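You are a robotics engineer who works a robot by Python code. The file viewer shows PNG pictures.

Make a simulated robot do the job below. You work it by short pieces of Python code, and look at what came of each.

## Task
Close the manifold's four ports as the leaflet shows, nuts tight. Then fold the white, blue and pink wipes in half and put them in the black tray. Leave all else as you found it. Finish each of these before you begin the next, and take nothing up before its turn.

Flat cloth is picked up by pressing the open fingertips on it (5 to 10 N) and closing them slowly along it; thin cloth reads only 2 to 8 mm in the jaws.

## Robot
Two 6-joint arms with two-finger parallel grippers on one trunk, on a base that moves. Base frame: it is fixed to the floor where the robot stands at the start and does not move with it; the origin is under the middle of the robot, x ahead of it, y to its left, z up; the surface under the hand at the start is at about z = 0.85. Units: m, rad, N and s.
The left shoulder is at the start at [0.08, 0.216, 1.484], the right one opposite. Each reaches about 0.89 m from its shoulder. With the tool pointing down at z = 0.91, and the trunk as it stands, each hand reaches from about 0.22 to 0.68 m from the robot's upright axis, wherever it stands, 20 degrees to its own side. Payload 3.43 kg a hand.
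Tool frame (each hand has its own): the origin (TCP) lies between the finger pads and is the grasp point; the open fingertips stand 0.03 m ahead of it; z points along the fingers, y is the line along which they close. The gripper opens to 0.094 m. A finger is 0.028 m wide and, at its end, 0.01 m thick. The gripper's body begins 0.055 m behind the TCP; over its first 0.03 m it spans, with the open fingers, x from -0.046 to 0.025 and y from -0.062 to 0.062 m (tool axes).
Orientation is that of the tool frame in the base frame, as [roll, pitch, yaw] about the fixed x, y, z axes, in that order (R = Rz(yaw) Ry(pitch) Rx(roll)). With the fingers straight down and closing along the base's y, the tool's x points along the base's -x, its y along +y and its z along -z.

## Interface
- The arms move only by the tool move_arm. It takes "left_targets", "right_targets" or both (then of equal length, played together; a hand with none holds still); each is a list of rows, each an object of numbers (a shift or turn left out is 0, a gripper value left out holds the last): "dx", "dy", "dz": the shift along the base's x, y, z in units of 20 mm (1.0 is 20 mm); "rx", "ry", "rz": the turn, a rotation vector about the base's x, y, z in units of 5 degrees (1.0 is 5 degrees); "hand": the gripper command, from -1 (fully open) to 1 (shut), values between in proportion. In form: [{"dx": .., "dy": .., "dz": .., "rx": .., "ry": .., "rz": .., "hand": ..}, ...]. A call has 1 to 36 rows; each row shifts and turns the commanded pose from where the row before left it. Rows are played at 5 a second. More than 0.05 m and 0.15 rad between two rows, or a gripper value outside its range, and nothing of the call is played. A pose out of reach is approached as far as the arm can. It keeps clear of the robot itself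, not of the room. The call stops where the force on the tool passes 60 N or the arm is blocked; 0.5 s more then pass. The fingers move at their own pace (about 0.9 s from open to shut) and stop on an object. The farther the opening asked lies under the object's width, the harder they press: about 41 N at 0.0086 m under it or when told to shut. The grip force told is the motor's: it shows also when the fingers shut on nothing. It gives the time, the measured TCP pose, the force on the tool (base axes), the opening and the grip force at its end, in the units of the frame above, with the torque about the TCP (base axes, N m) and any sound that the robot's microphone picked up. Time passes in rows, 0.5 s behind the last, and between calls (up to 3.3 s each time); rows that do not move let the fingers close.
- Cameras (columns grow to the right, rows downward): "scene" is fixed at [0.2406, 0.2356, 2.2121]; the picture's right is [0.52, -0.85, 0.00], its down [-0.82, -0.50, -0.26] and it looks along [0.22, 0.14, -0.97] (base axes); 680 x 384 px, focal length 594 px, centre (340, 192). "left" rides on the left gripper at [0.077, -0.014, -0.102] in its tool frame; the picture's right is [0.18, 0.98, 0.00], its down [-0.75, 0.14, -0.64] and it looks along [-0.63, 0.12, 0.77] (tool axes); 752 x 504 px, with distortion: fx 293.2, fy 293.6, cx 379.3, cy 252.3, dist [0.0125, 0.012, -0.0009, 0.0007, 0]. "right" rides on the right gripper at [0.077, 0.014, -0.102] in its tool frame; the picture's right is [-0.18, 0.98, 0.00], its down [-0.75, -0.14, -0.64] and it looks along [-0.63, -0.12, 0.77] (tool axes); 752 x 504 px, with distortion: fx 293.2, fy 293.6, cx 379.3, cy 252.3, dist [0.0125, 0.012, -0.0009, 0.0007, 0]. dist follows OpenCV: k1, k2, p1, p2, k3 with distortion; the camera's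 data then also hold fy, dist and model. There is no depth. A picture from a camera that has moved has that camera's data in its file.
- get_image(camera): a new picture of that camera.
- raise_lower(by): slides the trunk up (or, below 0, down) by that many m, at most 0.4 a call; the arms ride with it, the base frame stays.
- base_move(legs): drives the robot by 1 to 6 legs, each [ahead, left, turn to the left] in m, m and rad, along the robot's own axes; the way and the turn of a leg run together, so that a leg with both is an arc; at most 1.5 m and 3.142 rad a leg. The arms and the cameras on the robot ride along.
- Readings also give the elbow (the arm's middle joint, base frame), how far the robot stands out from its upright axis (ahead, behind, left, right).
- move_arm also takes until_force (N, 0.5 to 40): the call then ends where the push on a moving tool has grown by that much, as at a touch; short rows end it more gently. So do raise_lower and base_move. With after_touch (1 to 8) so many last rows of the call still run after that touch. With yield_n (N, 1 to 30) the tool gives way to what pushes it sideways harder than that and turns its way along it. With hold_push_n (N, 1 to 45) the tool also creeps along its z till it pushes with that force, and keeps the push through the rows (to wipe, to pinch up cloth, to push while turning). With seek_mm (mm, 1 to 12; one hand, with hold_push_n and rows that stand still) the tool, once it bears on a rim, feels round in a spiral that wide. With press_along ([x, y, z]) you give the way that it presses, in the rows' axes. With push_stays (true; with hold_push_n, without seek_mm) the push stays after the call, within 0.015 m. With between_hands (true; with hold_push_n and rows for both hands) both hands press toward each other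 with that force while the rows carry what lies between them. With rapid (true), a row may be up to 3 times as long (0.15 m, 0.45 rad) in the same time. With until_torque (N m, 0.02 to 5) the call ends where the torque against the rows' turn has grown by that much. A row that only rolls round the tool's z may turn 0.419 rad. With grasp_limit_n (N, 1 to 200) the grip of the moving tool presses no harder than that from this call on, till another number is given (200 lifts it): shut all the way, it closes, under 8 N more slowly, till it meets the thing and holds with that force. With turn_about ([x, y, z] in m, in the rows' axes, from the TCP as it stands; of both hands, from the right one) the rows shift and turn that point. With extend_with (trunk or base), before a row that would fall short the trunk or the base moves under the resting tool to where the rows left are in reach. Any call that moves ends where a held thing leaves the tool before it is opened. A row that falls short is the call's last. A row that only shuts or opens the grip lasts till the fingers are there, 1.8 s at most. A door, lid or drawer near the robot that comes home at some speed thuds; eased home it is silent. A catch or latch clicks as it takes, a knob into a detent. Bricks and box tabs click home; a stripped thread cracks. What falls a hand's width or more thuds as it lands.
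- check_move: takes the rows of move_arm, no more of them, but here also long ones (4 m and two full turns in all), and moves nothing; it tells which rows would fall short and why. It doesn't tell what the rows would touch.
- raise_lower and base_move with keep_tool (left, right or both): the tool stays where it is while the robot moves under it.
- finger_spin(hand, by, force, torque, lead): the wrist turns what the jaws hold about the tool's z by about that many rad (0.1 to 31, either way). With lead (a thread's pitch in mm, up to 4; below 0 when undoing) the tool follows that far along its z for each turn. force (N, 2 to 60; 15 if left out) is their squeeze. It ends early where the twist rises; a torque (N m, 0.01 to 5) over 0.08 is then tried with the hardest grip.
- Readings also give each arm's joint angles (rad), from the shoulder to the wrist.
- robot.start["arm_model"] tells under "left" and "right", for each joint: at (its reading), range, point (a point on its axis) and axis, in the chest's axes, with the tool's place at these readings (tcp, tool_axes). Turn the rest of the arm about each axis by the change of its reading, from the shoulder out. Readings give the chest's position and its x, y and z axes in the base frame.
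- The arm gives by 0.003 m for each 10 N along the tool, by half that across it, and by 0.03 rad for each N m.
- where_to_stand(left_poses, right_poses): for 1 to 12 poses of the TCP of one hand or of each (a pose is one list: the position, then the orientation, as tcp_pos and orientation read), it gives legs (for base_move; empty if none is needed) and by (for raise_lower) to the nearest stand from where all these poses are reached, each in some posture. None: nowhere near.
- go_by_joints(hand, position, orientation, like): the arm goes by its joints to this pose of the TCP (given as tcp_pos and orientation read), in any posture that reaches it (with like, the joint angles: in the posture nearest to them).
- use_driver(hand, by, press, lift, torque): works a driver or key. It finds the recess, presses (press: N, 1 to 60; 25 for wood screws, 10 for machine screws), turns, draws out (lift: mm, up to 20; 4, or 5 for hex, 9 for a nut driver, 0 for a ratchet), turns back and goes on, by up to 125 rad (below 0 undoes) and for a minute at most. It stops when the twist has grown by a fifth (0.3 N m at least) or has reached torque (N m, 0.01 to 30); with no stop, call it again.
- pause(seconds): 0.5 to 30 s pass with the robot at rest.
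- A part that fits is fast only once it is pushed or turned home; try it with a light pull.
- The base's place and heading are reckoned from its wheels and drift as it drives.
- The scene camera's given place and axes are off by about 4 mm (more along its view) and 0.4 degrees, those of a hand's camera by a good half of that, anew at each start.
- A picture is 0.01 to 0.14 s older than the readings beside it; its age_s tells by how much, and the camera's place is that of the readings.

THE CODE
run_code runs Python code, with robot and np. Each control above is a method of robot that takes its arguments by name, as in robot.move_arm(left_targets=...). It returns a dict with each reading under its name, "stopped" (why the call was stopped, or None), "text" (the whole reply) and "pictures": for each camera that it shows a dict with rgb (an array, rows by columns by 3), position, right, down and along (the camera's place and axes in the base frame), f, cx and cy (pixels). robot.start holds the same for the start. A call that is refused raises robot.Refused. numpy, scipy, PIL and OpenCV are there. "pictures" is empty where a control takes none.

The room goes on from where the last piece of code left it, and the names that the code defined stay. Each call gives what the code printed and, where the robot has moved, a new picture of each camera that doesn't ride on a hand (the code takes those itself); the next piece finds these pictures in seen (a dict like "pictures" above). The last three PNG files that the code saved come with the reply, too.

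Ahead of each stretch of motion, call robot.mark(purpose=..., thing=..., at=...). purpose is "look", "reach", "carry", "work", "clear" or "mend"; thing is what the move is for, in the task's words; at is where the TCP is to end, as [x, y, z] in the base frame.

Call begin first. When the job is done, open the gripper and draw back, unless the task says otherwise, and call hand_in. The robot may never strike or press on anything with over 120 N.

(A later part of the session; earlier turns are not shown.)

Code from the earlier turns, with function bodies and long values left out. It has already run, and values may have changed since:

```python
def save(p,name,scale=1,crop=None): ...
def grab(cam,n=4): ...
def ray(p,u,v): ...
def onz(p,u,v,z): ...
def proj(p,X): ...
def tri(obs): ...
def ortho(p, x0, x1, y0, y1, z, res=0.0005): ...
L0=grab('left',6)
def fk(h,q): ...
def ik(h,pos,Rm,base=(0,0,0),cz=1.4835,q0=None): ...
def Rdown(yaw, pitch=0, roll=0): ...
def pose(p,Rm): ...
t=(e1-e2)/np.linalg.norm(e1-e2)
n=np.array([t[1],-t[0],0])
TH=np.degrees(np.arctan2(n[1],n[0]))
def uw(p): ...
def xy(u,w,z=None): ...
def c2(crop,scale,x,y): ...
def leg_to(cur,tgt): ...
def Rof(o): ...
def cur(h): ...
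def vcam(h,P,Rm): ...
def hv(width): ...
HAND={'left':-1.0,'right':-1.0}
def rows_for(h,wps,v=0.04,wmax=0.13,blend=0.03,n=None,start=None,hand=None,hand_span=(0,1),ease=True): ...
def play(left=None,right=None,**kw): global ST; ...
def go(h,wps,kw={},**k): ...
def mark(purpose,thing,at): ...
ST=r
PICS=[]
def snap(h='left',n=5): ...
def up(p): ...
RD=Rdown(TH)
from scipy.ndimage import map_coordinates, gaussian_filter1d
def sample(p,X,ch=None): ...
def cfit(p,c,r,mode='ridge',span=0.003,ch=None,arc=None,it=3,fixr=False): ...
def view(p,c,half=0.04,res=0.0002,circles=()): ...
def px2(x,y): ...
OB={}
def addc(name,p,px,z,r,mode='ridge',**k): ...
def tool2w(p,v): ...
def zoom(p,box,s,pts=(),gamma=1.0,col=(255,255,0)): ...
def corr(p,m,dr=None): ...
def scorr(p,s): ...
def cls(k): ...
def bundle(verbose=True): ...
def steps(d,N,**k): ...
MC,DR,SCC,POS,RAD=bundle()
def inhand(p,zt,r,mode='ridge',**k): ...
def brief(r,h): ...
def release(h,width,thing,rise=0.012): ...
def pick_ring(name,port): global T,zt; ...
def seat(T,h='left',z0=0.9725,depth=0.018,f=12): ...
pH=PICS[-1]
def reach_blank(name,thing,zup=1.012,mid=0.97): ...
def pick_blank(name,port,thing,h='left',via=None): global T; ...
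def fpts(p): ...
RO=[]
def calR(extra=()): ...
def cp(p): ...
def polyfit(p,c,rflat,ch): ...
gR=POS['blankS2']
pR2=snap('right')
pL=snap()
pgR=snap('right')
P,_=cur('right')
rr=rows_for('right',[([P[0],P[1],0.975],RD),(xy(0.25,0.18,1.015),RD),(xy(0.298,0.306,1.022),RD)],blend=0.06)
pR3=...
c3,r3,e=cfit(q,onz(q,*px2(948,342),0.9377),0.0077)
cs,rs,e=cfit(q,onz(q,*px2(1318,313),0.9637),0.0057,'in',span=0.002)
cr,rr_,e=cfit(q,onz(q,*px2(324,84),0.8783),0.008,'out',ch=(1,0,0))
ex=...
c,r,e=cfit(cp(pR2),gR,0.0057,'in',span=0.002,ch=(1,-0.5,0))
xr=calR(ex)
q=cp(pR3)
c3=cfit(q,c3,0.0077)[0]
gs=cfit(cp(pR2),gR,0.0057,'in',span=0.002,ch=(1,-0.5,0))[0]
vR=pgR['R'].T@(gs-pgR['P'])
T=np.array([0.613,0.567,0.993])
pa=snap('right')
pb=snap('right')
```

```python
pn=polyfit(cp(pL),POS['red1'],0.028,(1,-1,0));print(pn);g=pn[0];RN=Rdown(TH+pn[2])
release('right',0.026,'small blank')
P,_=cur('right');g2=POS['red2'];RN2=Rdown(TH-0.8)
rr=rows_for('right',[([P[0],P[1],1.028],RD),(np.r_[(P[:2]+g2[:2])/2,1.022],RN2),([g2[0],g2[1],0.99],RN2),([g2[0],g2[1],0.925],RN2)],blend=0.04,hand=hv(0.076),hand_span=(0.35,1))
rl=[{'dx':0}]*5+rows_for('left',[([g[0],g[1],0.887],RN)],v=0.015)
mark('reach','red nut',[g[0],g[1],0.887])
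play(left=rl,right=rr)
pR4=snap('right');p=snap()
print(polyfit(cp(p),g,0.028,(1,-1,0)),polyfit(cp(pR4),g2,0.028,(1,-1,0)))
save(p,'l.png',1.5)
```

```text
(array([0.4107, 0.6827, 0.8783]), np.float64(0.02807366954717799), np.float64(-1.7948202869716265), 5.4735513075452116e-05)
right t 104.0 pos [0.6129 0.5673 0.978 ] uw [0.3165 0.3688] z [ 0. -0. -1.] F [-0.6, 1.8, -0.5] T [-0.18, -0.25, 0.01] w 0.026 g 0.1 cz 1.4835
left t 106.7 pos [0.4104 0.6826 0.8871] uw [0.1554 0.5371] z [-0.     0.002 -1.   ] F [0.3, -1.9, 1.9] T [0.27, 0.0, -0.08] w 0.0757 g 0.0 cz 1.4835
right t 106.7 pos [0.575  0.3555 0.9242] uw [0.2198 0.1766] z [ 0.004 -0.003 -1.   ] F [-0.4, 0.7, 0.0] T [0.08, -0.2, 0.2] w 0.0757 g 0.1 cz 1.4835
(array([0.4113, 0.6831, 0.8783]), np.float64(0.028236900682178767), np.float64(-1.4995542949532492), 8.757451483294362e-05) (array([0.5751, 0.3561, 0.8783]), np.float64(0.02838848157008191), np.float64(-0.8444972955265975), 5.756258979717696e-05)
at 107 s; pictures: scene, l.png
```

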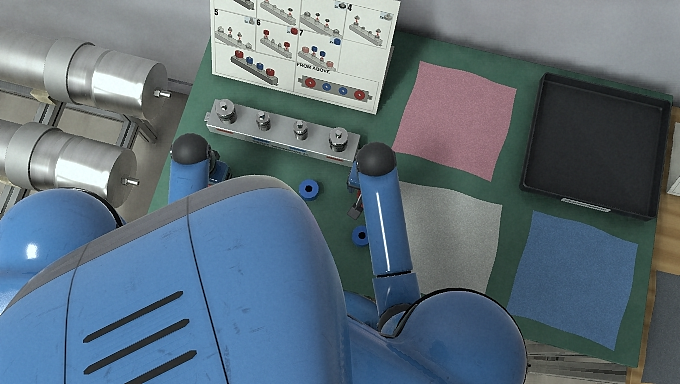

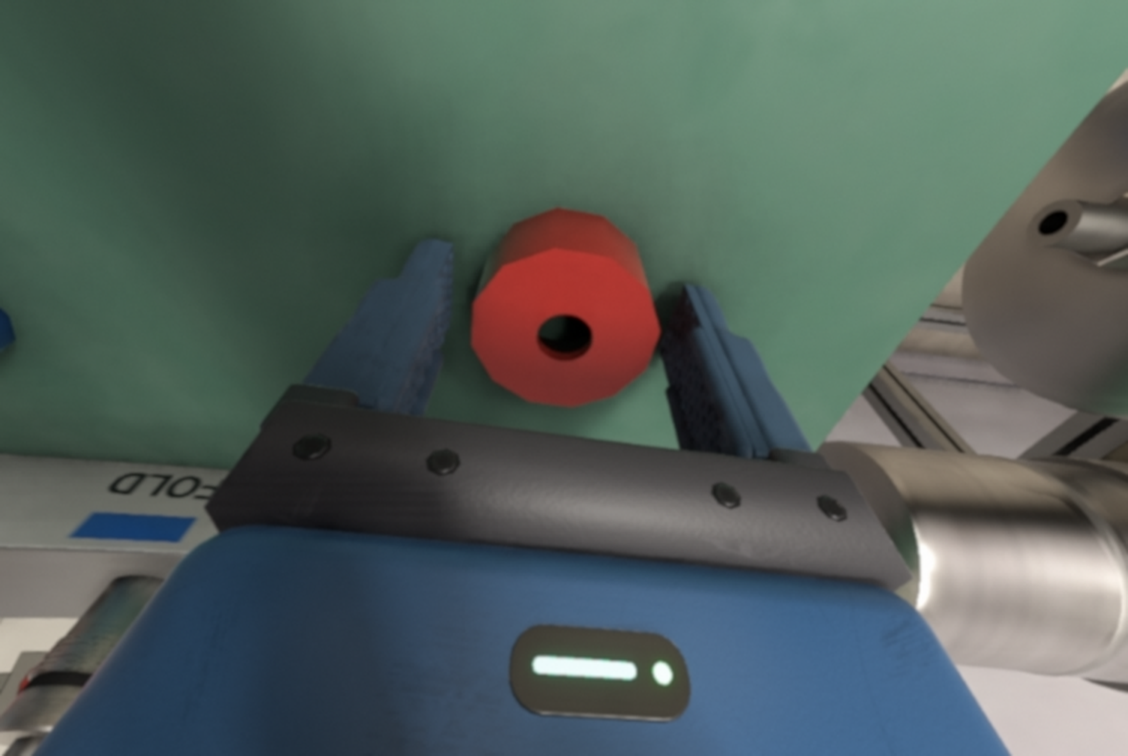

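```python
play(left=[{'hand':1.0}],grasp_limit_n=30)
assert 0.05<ST['left_grip_width']<0.06
pg=snap();c,r,e=cfit(cp(pg),g,0.0085,'out',ch=(1,0,0));v=pg['R'].T@(c-pg['P']);print('offset',v,r,e);ZG=pg['P'][2]
P,_=cur('left');T=np.r_[POS['P1'][:2],1.008]-RN@np.array([v[0],v[1],0])
mark('carry','red nut',np.r_[T[:2],0.963])
rl=rows_for('left',[([P[0],P[1],1.0],RN),([T[0],T[1],1.024],RN),(T,RN)],blend=0.04)
print(robot.check_move(left_targets=rl)['text'])
play(left=rl)
print('err',cur('left')[0]-T)
p=snap();print(inhand(p,v[2],0.0085,'out',ch=(1,0,0))[0])
save(np.hstack([zoom(x,(280,100,470,290),4,gamma=0.6) for x in (pg,p)]),'a.png')
```

```text
left t 108.4 pos [0.4108 0.6828 0.887 ] uw [0.1558 0.5372] z [-0.002  0.001 -1.   ] F [0.1, -0.7, 1.1] T [-0.11, 0.06, -0.14] w 0.0556 g 24.3 cz 1.4835
offset [-0.0013  0.0003  0.0087] 0.008530654692600228 4.779676972077422e-05
every row is in reach
left t 110.9 pos [0.5594 0.7372 1.0083] uw [0.3137 0.5469] z [ 0.001  0.004 -1.   ] F [0.3, -2.0, -0.2] T [0.19, -0.03, -0.18] w 0.0556 g 24.5 cz 1.4835
err [-0.0004 -0.0011  0.0003]
in hand [-0.0013  0.0002  0.0087] 0.008541666517287844 4.803094374266313e-05
[-0.0013  0.0002  0.0087]
at 111 s; pictures: scene, a.png
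```

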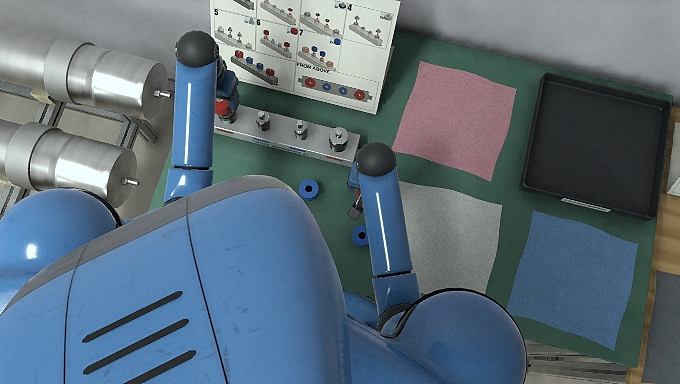

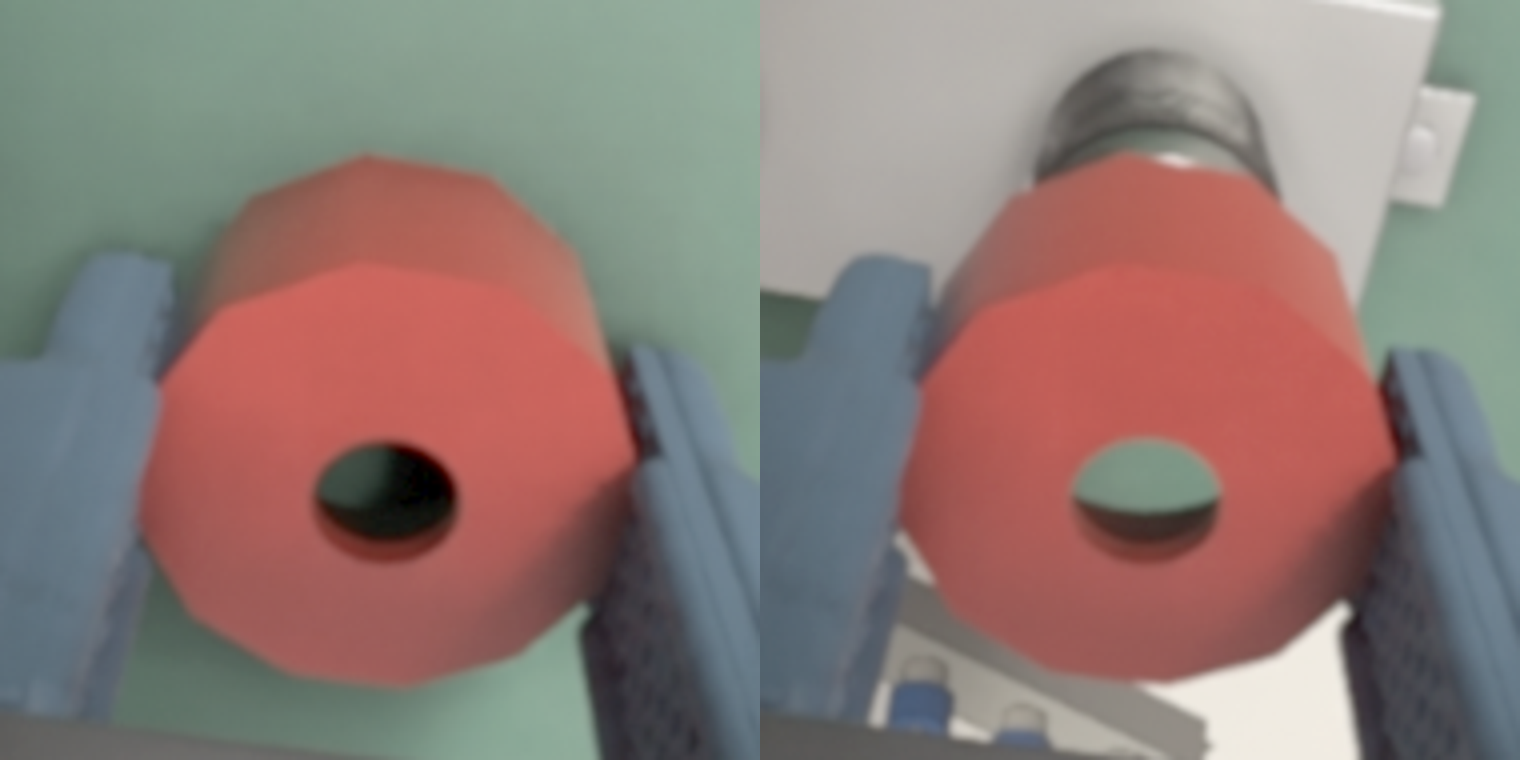

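```python
T=np.r_[POS['P1'][:2],1.008]-RN@np.array([-0.0008,0.0002,0])
d=T-cur('left')[0]
r=play(left=steps([d[0]*0.8,d[1]*0.8,0.987-cur('left')[0][2]],4)+steps([0,0,-0.034],14),until_force=6)
p=snap();print(inhand(p,v[2],0.0085,'out',ch=(1,0,0))[0])
save(zoom(p,(280,100,470,290),4,gamma=0.6),'a.png')
```

```text
left t 114.8 pos [0.5602 0.7384 0.9616] uw [0.3149 0.5478] z [-0.     0.002 -1.   ] F [-0.1, -0.4, 1.6] T [0.02, 0.25, -0.11] w 0.0556 g 25.1 cz 1.4834
    ["stopped in row 17 (left hand): the force on the tool changed by as much as was asked; the commanded pose now lies on the row's line, as far along as the tool got"]
in hand [-0.0008  0.0002  0.0087] 0.008573630997193927 0.00017424488510896056
[-0.0008  0.0002  0.0087]
at 115 s; pictures: scene, a.png
```

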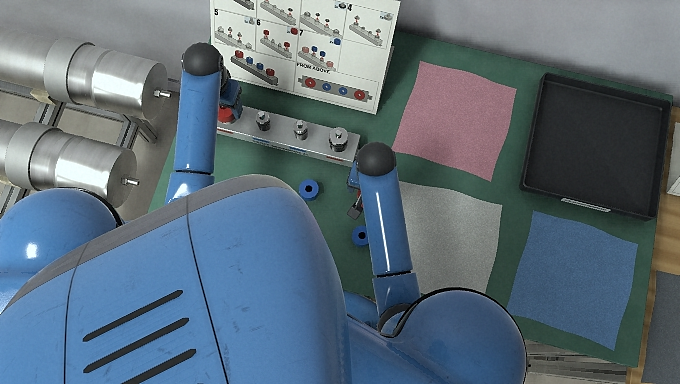

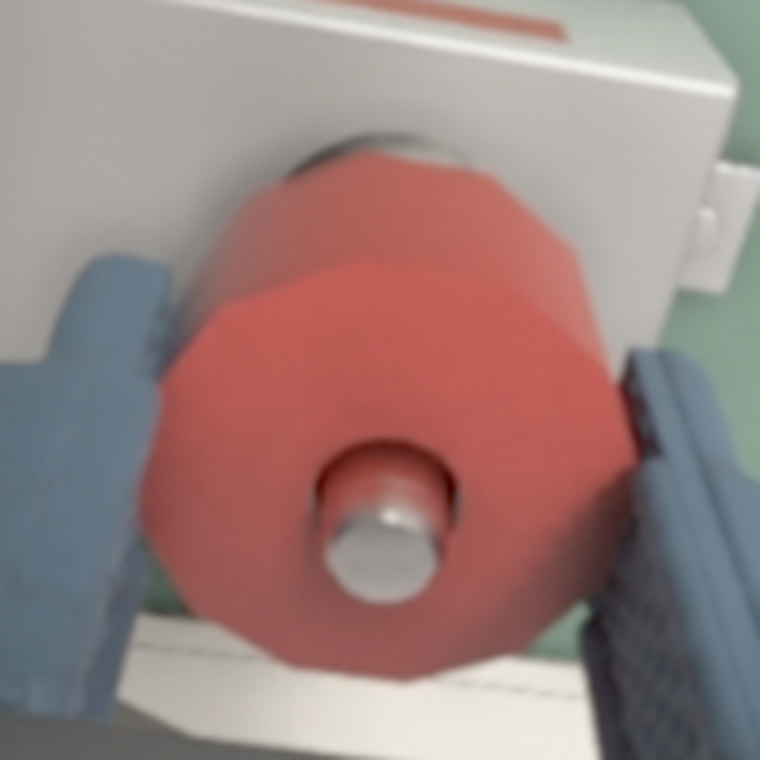

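```python
def spin(h,by,**k):
    global ST
    r=robot.finger_spin(hand=h,by=by,**k);ST=r;brief(r,h);print('   joints',r[h+'_joint angles'],'yaw',np.degrees(r[h+'_orientation'][2])%360-180-TH);return r
mark('work','red nut',np.r_[POS['P1'][:2],0.956])
r=spin('left',6.3,force=20,lead=2.0)
p=snap();save(p,'l.png',1.5)
```

```text
left t 131.9 pos [0.5596 0.7385 0.9593] uw [0.3143 0.5481] z [ 0.008 -0.002 -1.   ] F [0.6, -2.1, -0.8] T [0.21, 0.22, -0.23] w 0.0707 g 0.0 cz 1.4835
    ['fingers rolled: 6.301', 'strokes: 4']
   joints [0.187, 0.218, 0.0, 1.552, 0.005, -1.765, -0.241] yaw -2.7955259165216155
at 132 s; pictures: scene, l.png
```

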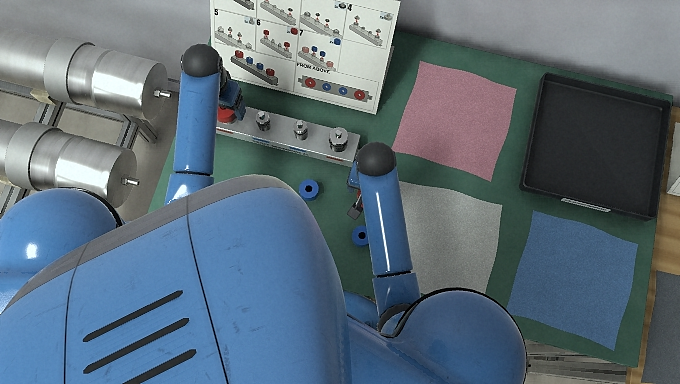

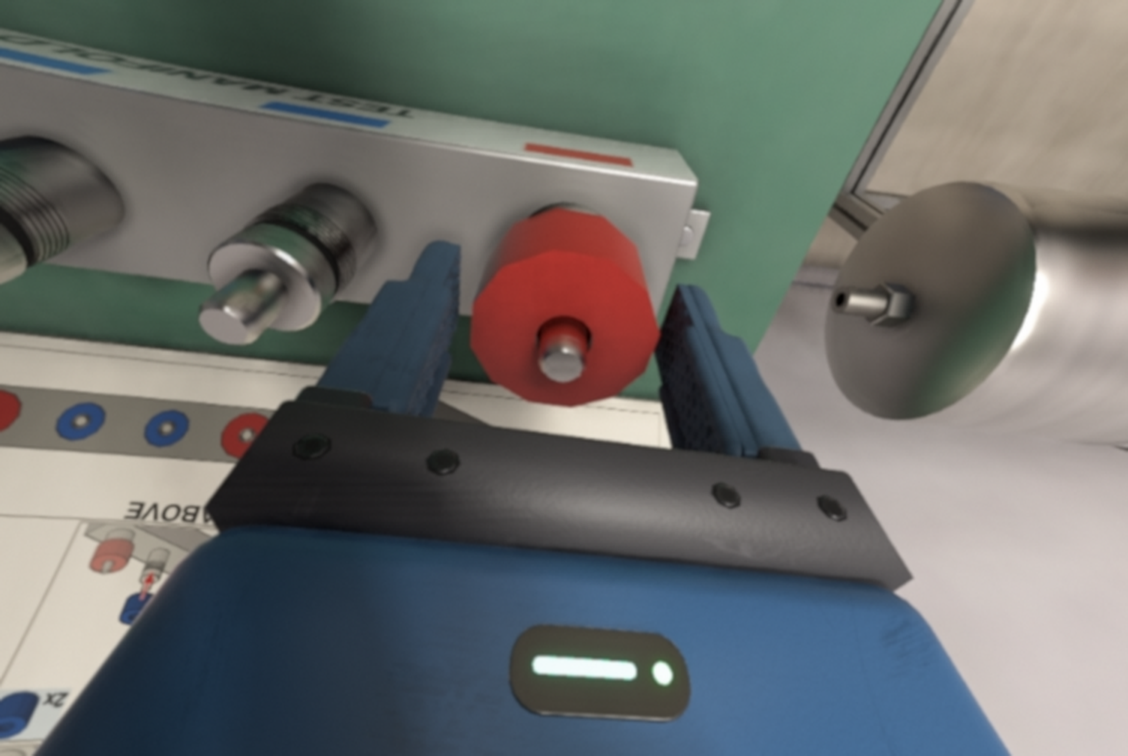

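```python
def nutz(p,port,red=True):
    """height of the nut's top, from its outline and the stem's top (known height) on the same axis"""
    q=cp(p);s,rs,e=cfit(q,np.r_[POS[port][:2],0.9637],0.0056,'in',span=0.002,ch=(0,1,0),arc=[(-110,110)])
    c,rf,a,e2=polyfit(q,np.r_[POS[port][:2],p['P'][2]-0.0087],0.028 if red else 0.0222,(1,-1,0) if red else (-1,0,1))
    o=q['position'];d=c-o;k=((s-o)[:2]@d[:2])/(d[:2]@d[:2]);z=o[2]+k*d[2]
    print('nut top z %.4f'%z,'flats %.1f'%a,'r %.4f'%(rf*k),'stem',s,round(rs,4),round(e,5),round(e2,5));return z,a
nutz(PICS[-2],'P1');nutz(p,'P1')
r=spin('left',20,force=20,lead=2.0,torque=1.0)
p=snap();nutz(p,'P1');save(p,'l.png',1.5)
```

```text
nut top z 0.9520 flats -0.5 r 0.0282 stem [0.5612 0.7388 0.9637] 0.0057 5e-05 0.00019
nut top z 0.9505 flats -2.5 r 0.0282 stem [0.5611 0.7383 0.9637] 0.0059 0.00015 0.00014
left t 175.2 pos [0.5597 0.7381 0.9558] uw [0.3143 0.5477] z [ 0.002  0.004 -1.   ] F [-0.3, -1.4, 0.5] T [0.17, 0.02, -0.07] w 0.0705 g 0.0 cz 1.4835
    ['fingers rolled: 12.846', 'strokes: 8', 'stopped: the twist at the wrist rose to the torque asked for']
   joints [0.182, 0.22, 0.0, 1.541, -0.003, -1.756, 1.517] yaw 97.81586290845097
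nut top z 0.9517 flats 6.7 r 0.0269 stem [0.5603 0.7376 0.9637] 0.0086 0.00036 0.00015
at 175 s; pictures: scene, l.png
```

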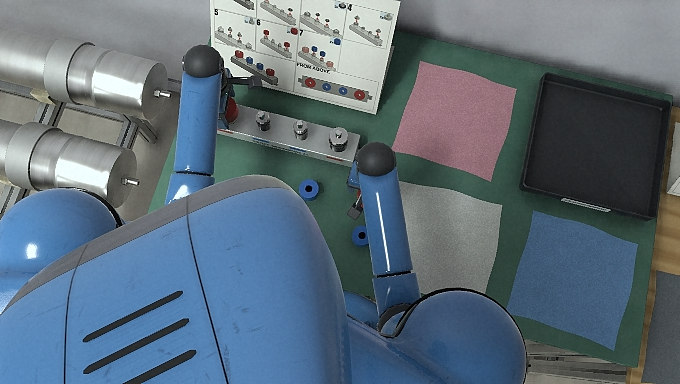

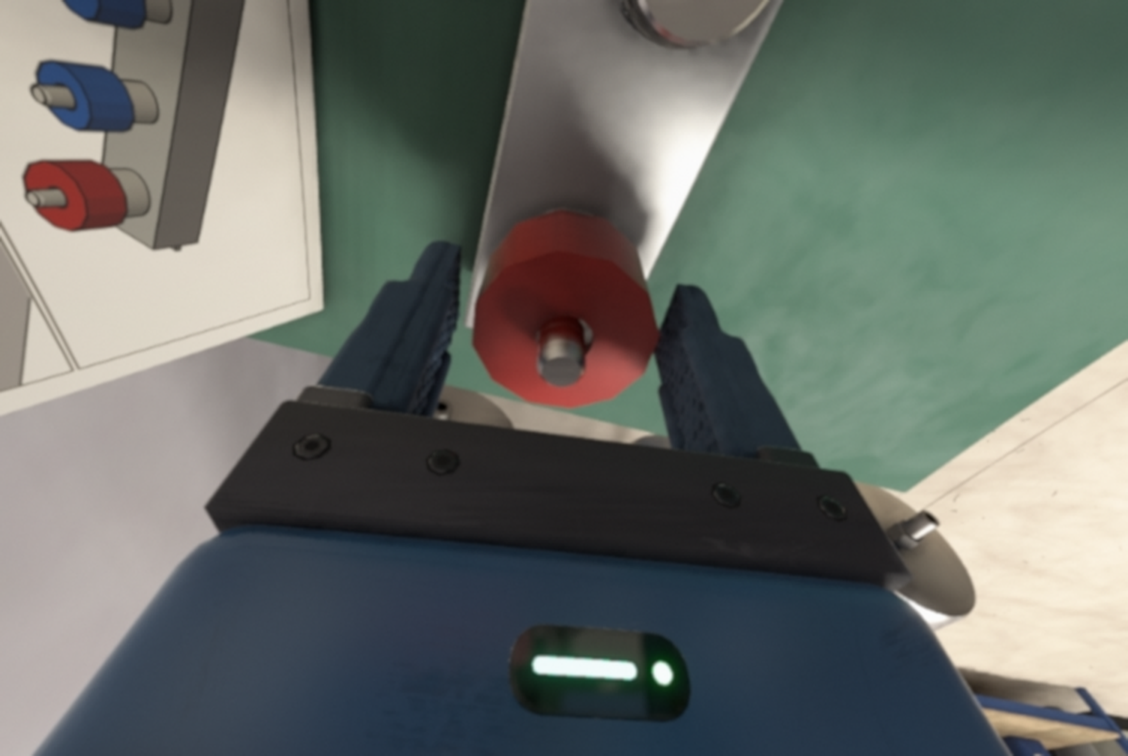

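```python
def yawof(h): return (np.degrees(np.arctan2(-cur(h)[1][1,0],-cur(h)[1][0,0]))-TH+180)%360-180
a0=polyfit(cp(PICS[-1]),np.r_[POS['P1'][:2],0.947],0.028,(1,-1,0));print(a0,yawof('left'))
play(left=[{'hand':1.0}],grasp_limit_n=200)
r=play(left=[{'rz':-0.5}]*16,until_torque=1.4);print(yawof('left'))
p=snap();a1=polyfit(cp(p),np.r_[POS['P1'][:2],0.947],0.028,(1,-1,0));print(a1)
save(np.hstack([zoom(x,(280,100,470,290),4,gamma=0.6) for x in (PICS[-2],p)]),'a.png')
```

```text
(array([0.5591, 0.7408, 0.947 ]), np.float64(0.028054291522483992), np.float64(6.599747166031992), 0.0001378608199407768) 97.81586290845098
left t 176.4 pos [0.5594 0.738  0.9557] uw [0.314  0.5477] z [-0.001  0.003 -1.   ] F [2.9, 0.3, 0.6] T [-0.31, 0.8, 0.01] w 0.0556 g 40.4 cz 1.4835
left t 178.0 pos [0.5592 0.7385 0.9557] uw [0.3139 0.5482] z [-0.     0.002 -1.   ] F [-3.4, -2.2, -0.2] T [0.36, -0.51, -0.32] w 0.0556 g 41.1 cz 1.4835
    ['stopped in row 4 (left hand): the torque grew by the amount asked; the commanded pose is now the measured one']
93.34679210643054
(array([0.5592, 0.7407, 0.947 ]), np.float64(0.028124064492677237), np.float64(4.594166808635986), 0.00013703068110487368)
at 178 s; pictures: scene, a.png
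```

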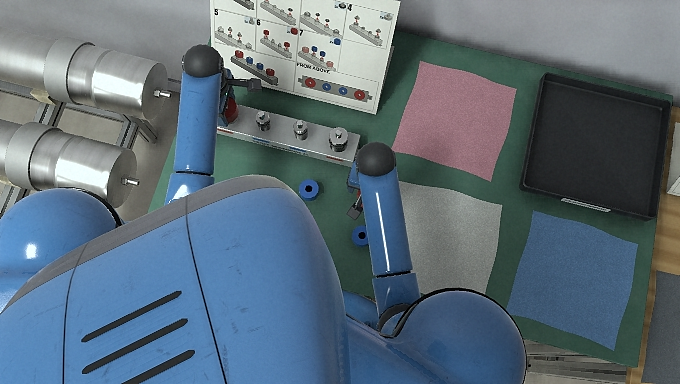

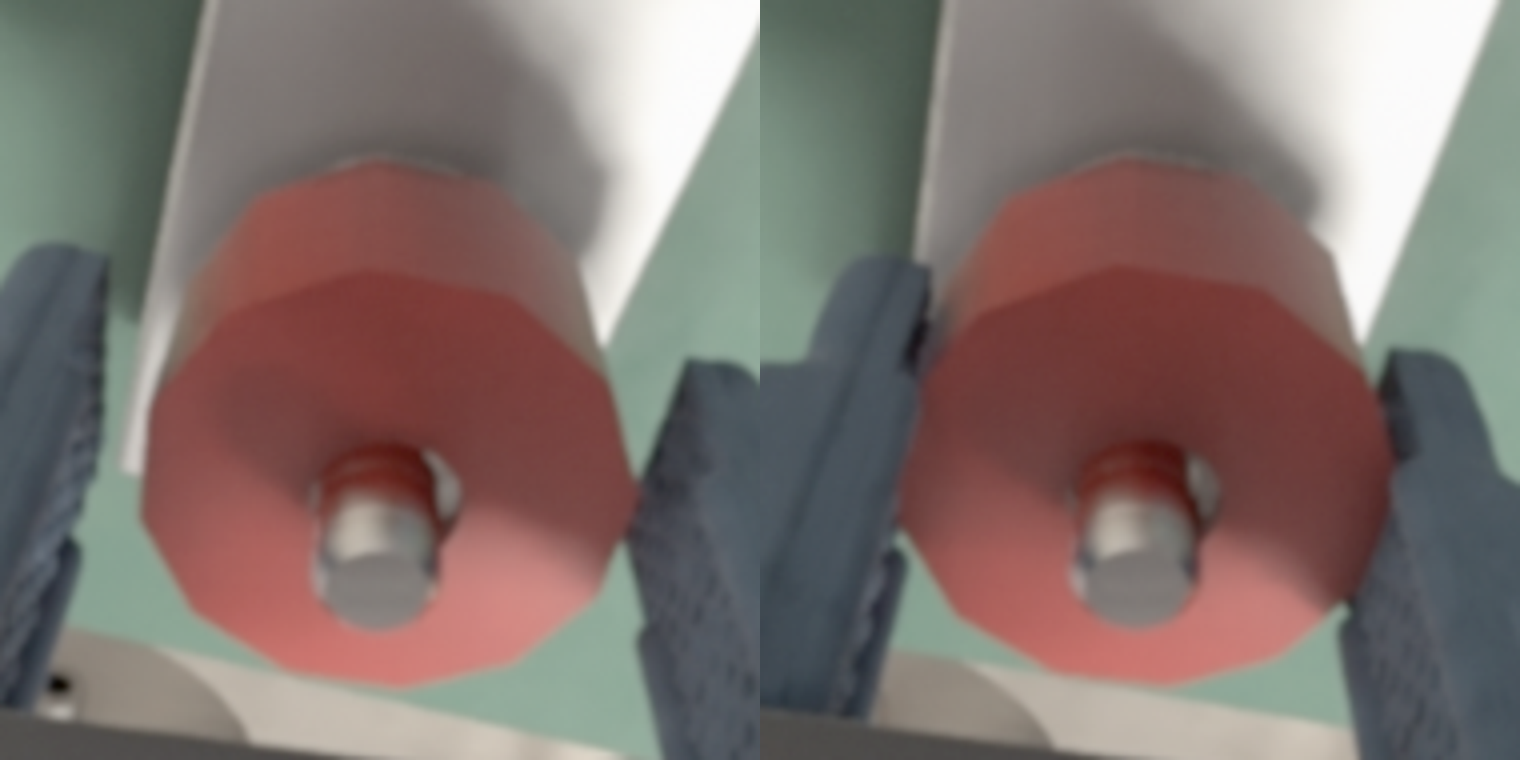

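```python
pS1=[o[0] for o in OB['blue1'] if o[0] is not L0][0]
b1=polyfit(cp(pS1),POS['blue1'],0.0222,(-1,0,1));print('blue1',b1,polyfit(cp(L0),POS['blue1'],0.0222,(-1,0,1)))
pn=polyfit(cp(pR4),POS['red2'],0.028,(1,-1,0));g=pn[0];RN=Rdown(TH+pn[2])
release('left',0.075,'red nut')
P,Rm=cur('left');RB1=Rdown(TH+b1[2])
rl=rows_for('left',[([P[0],P[1],1.015],Rm),(xy(0.205,0.51,1.0),RB1)],blend=0.03,wmax=0.145)
rr=[{'dx':0}]*max(0,len(rl)-6)+rows_for('right',[([g[0],g[1],0.887],RN)],v=0.015)
mark('reach','red nut',[g[0],g[1],0.887])
play(left=rl,right=rr)
pL=snap();save(pL,'l.png',1.5)
p=snap('right');print(polyfit(cp(p),g,0.028,(1,-1,0)),g)
```

```text
blue1 (array([0.5124, 0.4842, 0.8783]), np.float64(0.0222633679139381), np.float64(8.90080055942628), 8.770896381887945e-05) (array([0.5121, 0.4835, 0.8783]), np.float64(0.02261968146814777), np.float64(10.636136304214855), 0.0002669444817243946)
left t 179.6 pos [0.5597 0.7388 0.9553] uw [0.3145 0.5484] z [-0.002  0.001 -1.   ] F [0.3, -2.3, 0.0] T [0.22, 0.04, -0.03] w 0.0746 g 0.1 cz 1.4835
left t 182.7 pos [0.4653 0.671  1.0006] uw [0.2047 0.5103] z [ 0.001 -0.006 -1.   ] F [1.7, 0.1, 1.5] T [-0.04, 0.08, -0.14] w 0.0746 g 0.1 cz 1.4835
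right t 182.7 pos [0.5747 0.356  0.8872] uw [0.2196 0.1772] z [-0.002  0.005 -1.   ] F [-1.1, 0.0, -0.3] T [0.09, -0.33, 0.04] w 0.0757 g 0.0 cz 1.4835
(array([0.5754, 0.3561, 0.8783]), np.float64(0.028488409867773328), np.float64(-0.7465675538402152), 7.051417197188013e-05) [0.5751 0.3561 0.8783]
at 183 s; pictures: scene, l.png
```

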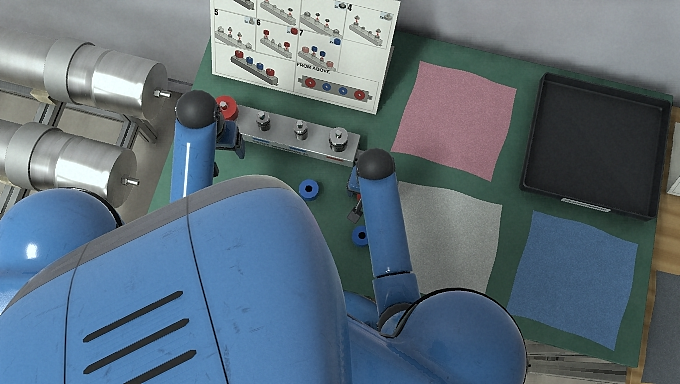

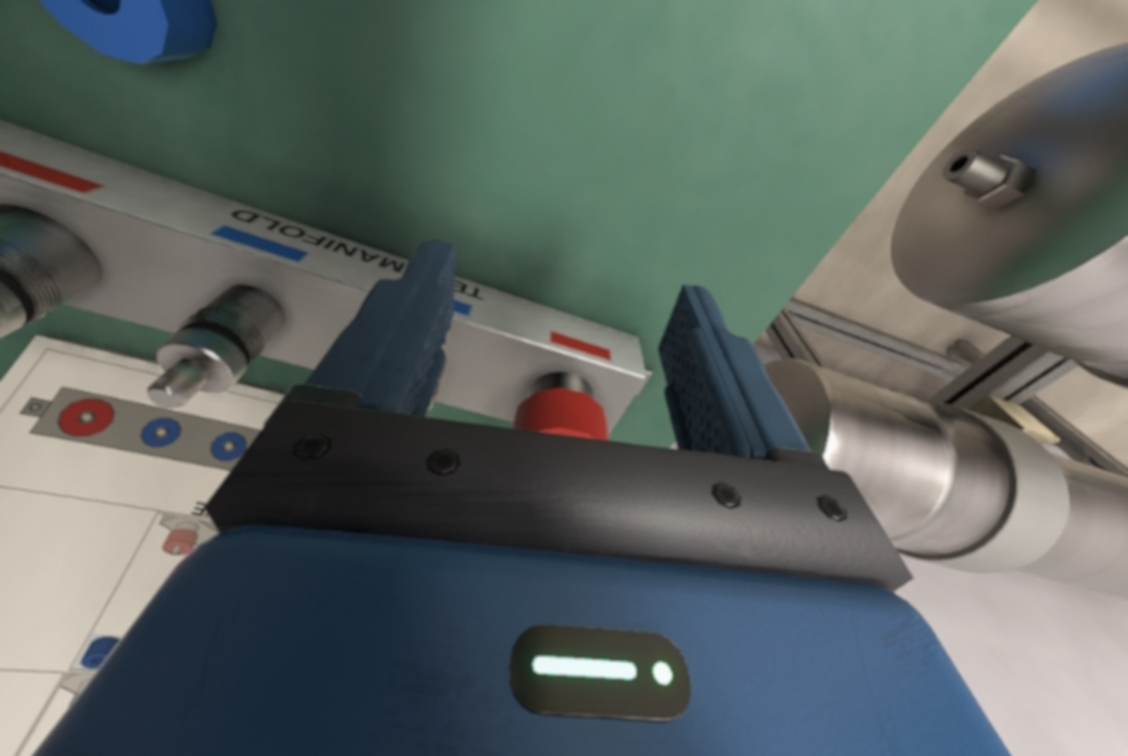

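```python
ARMOFF={'left':np.zeros(3),'right':np.array([0.0003,0.0006,0])}
def nut_on(h,g,RN,port,red):
    thing='red nut' if red else 'blue nut'
    play(**{h:[{'hand':1.0}]},grasp_limit_n=30)
    w=ST[h+'_grip_width'];assert (0.053<w<0.058) if red else (0.041<w<0.047)
    pg=snap(h);c,r,a,e=polyfit(cp(pg),g,0.028 if red else 0.0222,(1,-1,0) if red else (-1,0,1));v=pg['R'].T@(c-pg['P']);print('offset',v,r,a,e)
    assert abs(v[0])<0.003
    P,_=cur(h);T=np.r_[POS[port][:2],1.008]-RN@np.array([v[0],0.0001,0])+ARMOFF[h]
    mark('carry',thing,np.r_[T[:2],0.9615])
    play(**{h:rows_for(h,[([P[0],P[1],1.012],RN),([T[0],T[1],1.026],RN),(T,RN)],blend=0.035)})
    d=T-cur(h)[0];print('err',-d)
    pa=snap(h)
    play(**{h:steps([d[0]*0.8,d[1]*0.8,0.987-cur(h)[0][2]],4)+steps([0,0,-0.034],14)},until_force=6)
    pb=snap(h)
    save(np.hstack([zoom(x,(280,100,470,290),4,gamma=0.6) for x in (pa,pb)]),'a.png')
nut_on('right',g,RN,'P4',True)
```

```text
right t 184.4 pos [0.5749 0.3562 0.8876] uw [0.2199 0.1773] z [-0.001  0.003 -1.   ] F [-1.2, -0.2, 0.8] T [0.09, -0.27, -0.03] w 0.0556 g 24.2 cz 1.4835
offset [-0.0006 -0.0006  0.0093] 0.02841238530460869 -0.984142868437516 8.82588353558287e-05
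right t 186.9 pos [0.6385 0.4799 1.0077] uw [0.3161 0.2777] z [-0.001 -0.004 -1.   ] F [-1.3, 1.7, -1.3] T [-0.1, -0.41, 0.1] w 0.0556 g 23.9 cz 1.4835
err [ 0.0003 -0.0005 -0.0003]
right t 190.8 pos [0.6377 0.4805 0.9627] uw [0.3155 0.2785] z [-0.003 -0.005 -1.   ] F [1.8, -0.2, 0.5] T [0.19, 0.19, 0.02] w 0.0556 g 24.3 cz 1.4834
    ["stopped in row 17 (right hand): the force on the tool changed by as much as was asked; the commanded pose now lies on the row's line, as far along as the tool got"]
at 191 s; pictures: scene, a.png
```

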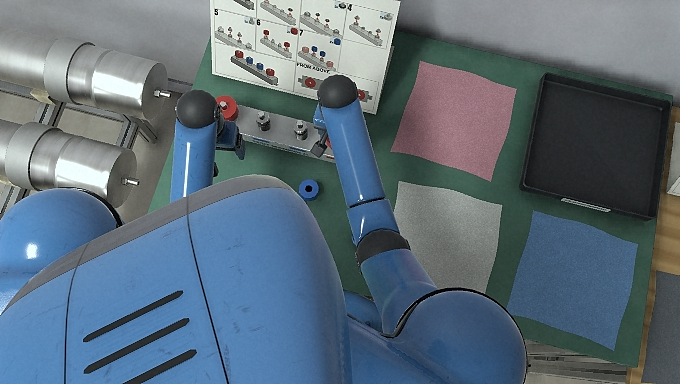

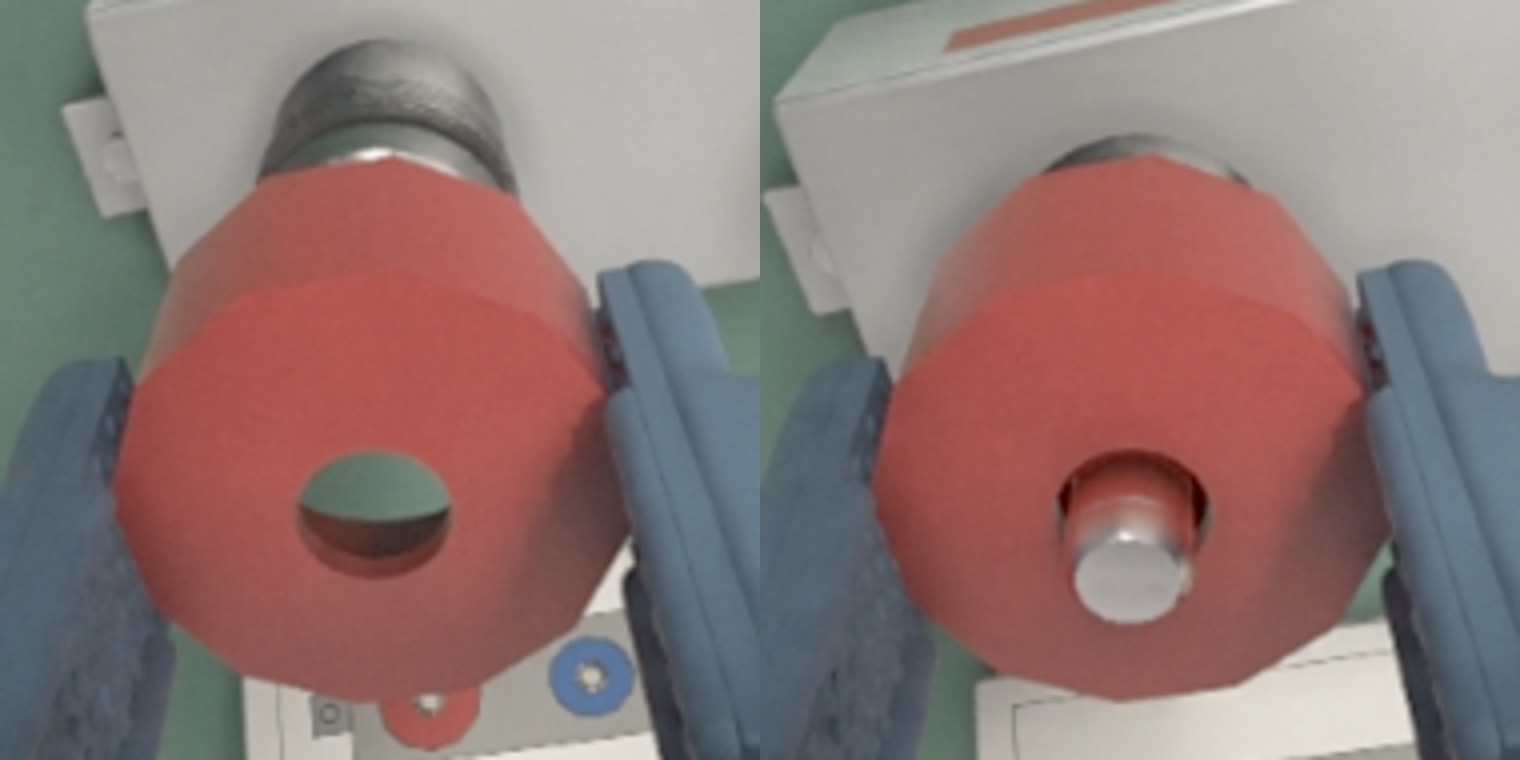

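```python
mark('work','red nut',np.r_[POS['P4'][:2],0.9565])
r=spin('right',26,force=20,lead=2.0,torque=1.3)
p=snap('right');save(p,'r.png',1.5)
print(polyfit(cp(p),np.r_[POS['P4'][:2],0.947],0.028,(1,-1,0)),yawof('right'))
```

```text
right t 247.1 pos [0.6375 0.4805 0.9549] uw [0.3153 0.2786] z [-0.001 -0.001 -1.   ] F [0.4, 2.0, -2.2] T [-0.17, -0.21, 0.08] w 0.0707 g 0.1 cz 1.4835
    ['fingers rolled: 19.181', 'strokes: 10', 'stopped: the twist at the wrist rose to the torque asked for']
   joints [-0.515, 0.386, 0.0, 1.297, 0.002, -1.682, -1.126] yaw 94.43541191717905
(array([0.6381, 0.4802, 0.947 ]), np.float64(0.02850368329527788), np.float64(5.737026025383777), 9.918702187120161e-05) 94.43541191717907
at 247 s; pictures: scene, r.png
```

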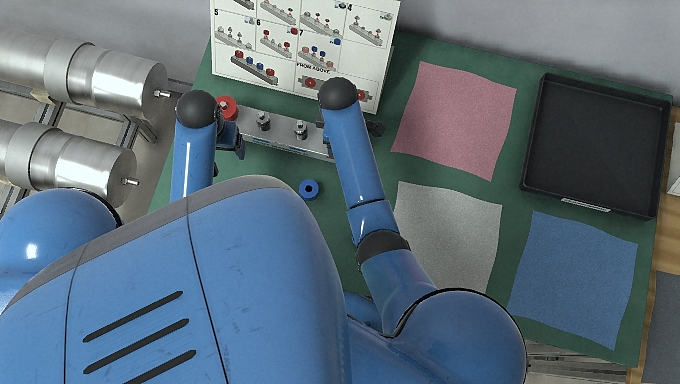

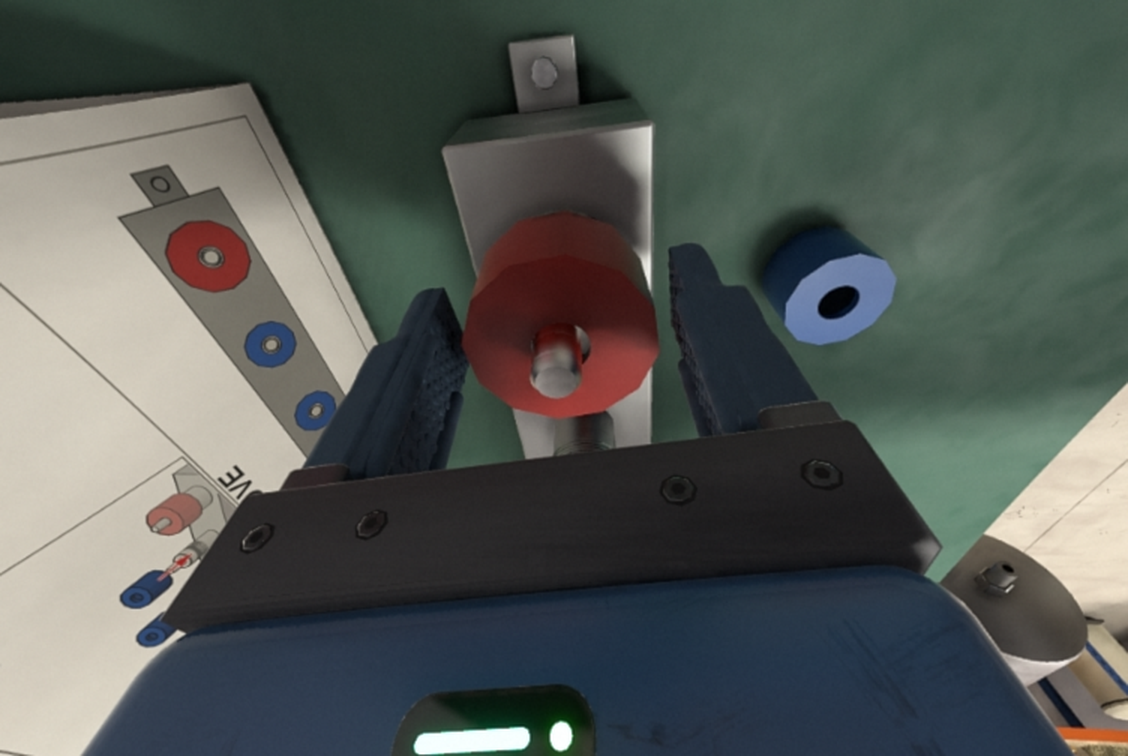

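```python
HAND['right']=hv(0.0707)
b2=polyfit(cp(L0),POS['blue2'],0.0222,(-1,0,1));print(b2)
P,Rm=cur('right');RB2=Rdown(TH+b2[2]);g=b1[0]
rr=rows_for('right',[([P[0],P[1],1.018],Rm),(xy(0.135,0.115,0.985),RB2)],blend=0.03,wmax=0.145,hand=hv(0.064),hand_span=(0.4,1))
rl=[{'dx':0}]*8+rows_for('left',[([g[0],g[1],0.965],RB1),([g[0],g[1],0.922],RB1)],blend=0.04,hand=hv(0.064))
c=robot.check_move(left_targets=rl,right_targets=rr+[{'dx':0}]*(len(rl)-len(rr)));print(len(rl),len(rr),c['text'])
if 'short' not in c['text']:
    mark('reach','blue nut',[g[0],g[1],0.887])
    play(left=rl,right=rr)
    pL=snap();pR5=snap('right');save(pL,'l.png',1.2);save(pR5,'r.png',1.2)
    b1=polyfit(cp(pL),g,0.0222,(-1,0,1));b2=polyfit(cp(pR5),POS['blue2'],0.0222,(-1,0,1));print(b1,b2)
```

```text
(array([0.483 , 0.3213, 0.8783]), np.float64(0.022360855417110033), np.float64(1.2192140172227468), 0.00046602527634638513)
17 15 every row is in reach
left t 250.9 pos [0.5119 0.4836 0.922 ] uw [0.1959 0.3174] z [-0.002  0.001 -1.   ] F [2.4, -0.2, 0.8] T [0.08, 0.38, -0.19] w 0.0634 g 0.1 cz 1.4835
right t 250.9 pos [0.5106 0.2715 0.9858] uw [0.1341 0.1145] z [ 0.006 -0.002 -1.   ] F [-0.2, 2.5, -1.3] T [-0.26, -0.19, 0.04] w 0.0637 g 0.1 cz 1.4835
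(array([0.5125, 0.4837, 0.8783]), np.float64(0.022375084464022924), np.float64(8.664606203356502), 0.0001732723521119927) (array([0.4828, 0.3216, 0.8783]), np.float64(0.02246865908023488), np.float64(1.5928680838709752), 9.588400561434327e-05)
at 251 s; pictures: scene, l.png, r.png
```

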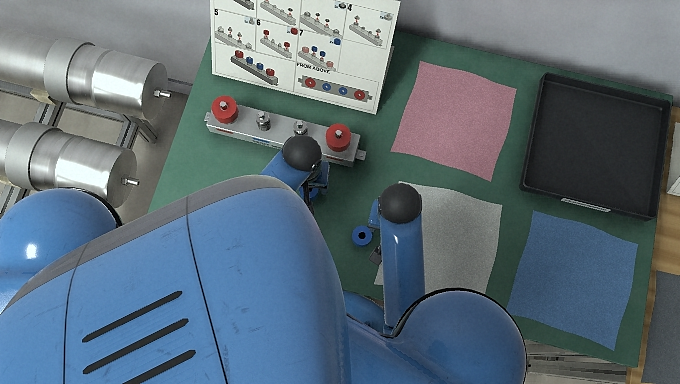

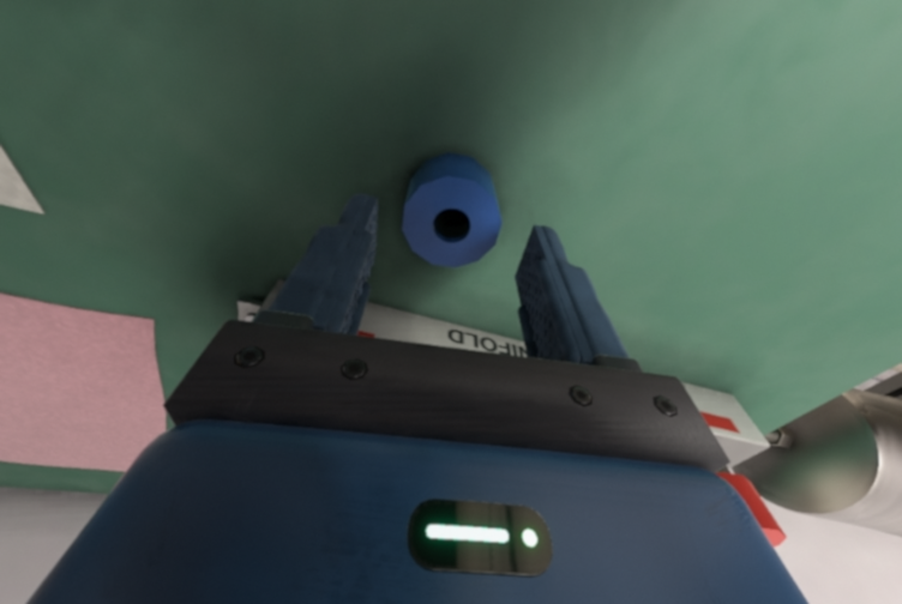

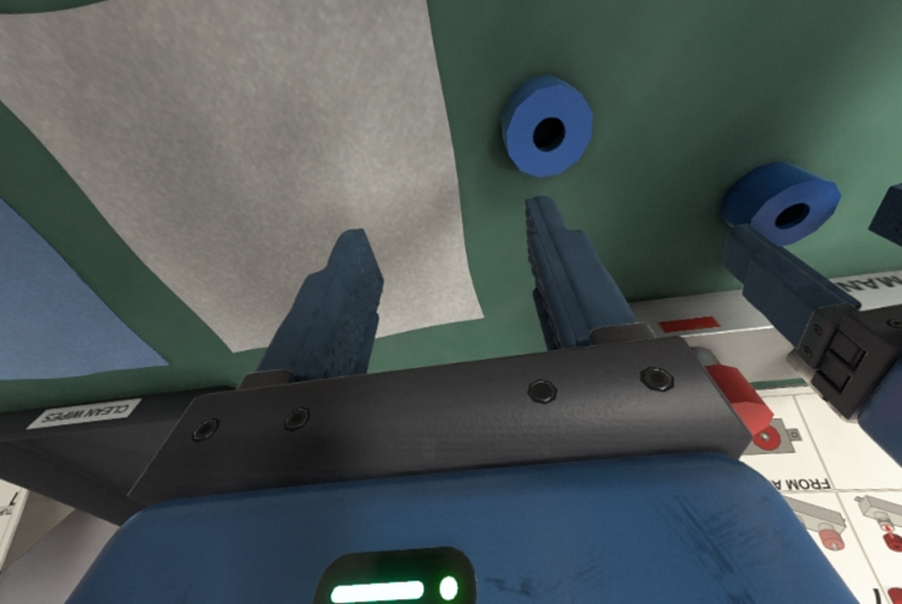

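```python
g=b1[0];RN=Rdown(TH+b1[2])
play(left=rows_for('left',[([g[0],g[1],0.887],RN)],v=0.015)+[{'dx':0}])
nut_on('left',g,RN,'P2',False)
```

```text
left t 252.3 pos [0.5131 0.4842 0.8874] uw [0.1972 0.3176] z [-0.002  0.001 -1.   ] F [1.2, -0.3, 1.1] T [0.05, 0.22, -0.13] w 0.0634 g 0.0 cz 1.4835
left t 253.9 pos [0.5127 0.4837 0.8871] uw [0.1967 0.3173] z [-0.002  0.001 -1.   ] F [0.0, 0.1, 0.3] T [-0.01, -0.07, -0.08] w 0.0439 g 24.3 cz 1.4835
offset [0.0004 0.0003 0.0088] 0.022473397518272657 8.09152619283116 0.00037779052349658747
left t 256.4 pos [0.5873 0.6537 1.0084] uw [0.3167 0.4589] z [-0.  0. -1.] F [1.3, -1.5, 0.2] T [0.24, 0.3, -0.13] w 0.0439 g 24.4 cz 1.4835
err [0.0001 0.001  0.0004]
left t 260.4 pos [0.5871 0.653  0.9617] uw [0.3163 0.4583] z [-0.  0. -1.] F [1.1, -0.3, 0.1] T [0.29, 0.33, -0.01] w 0.0439 g 24.6 cz 1.4835
    ["stopped in row 17 (left hand): the force on the tool changed by as much as was asked; the commanded pose now lies on the row's line, as far along as the tool got"]
at 260 s; pictures: scene, a.png
```

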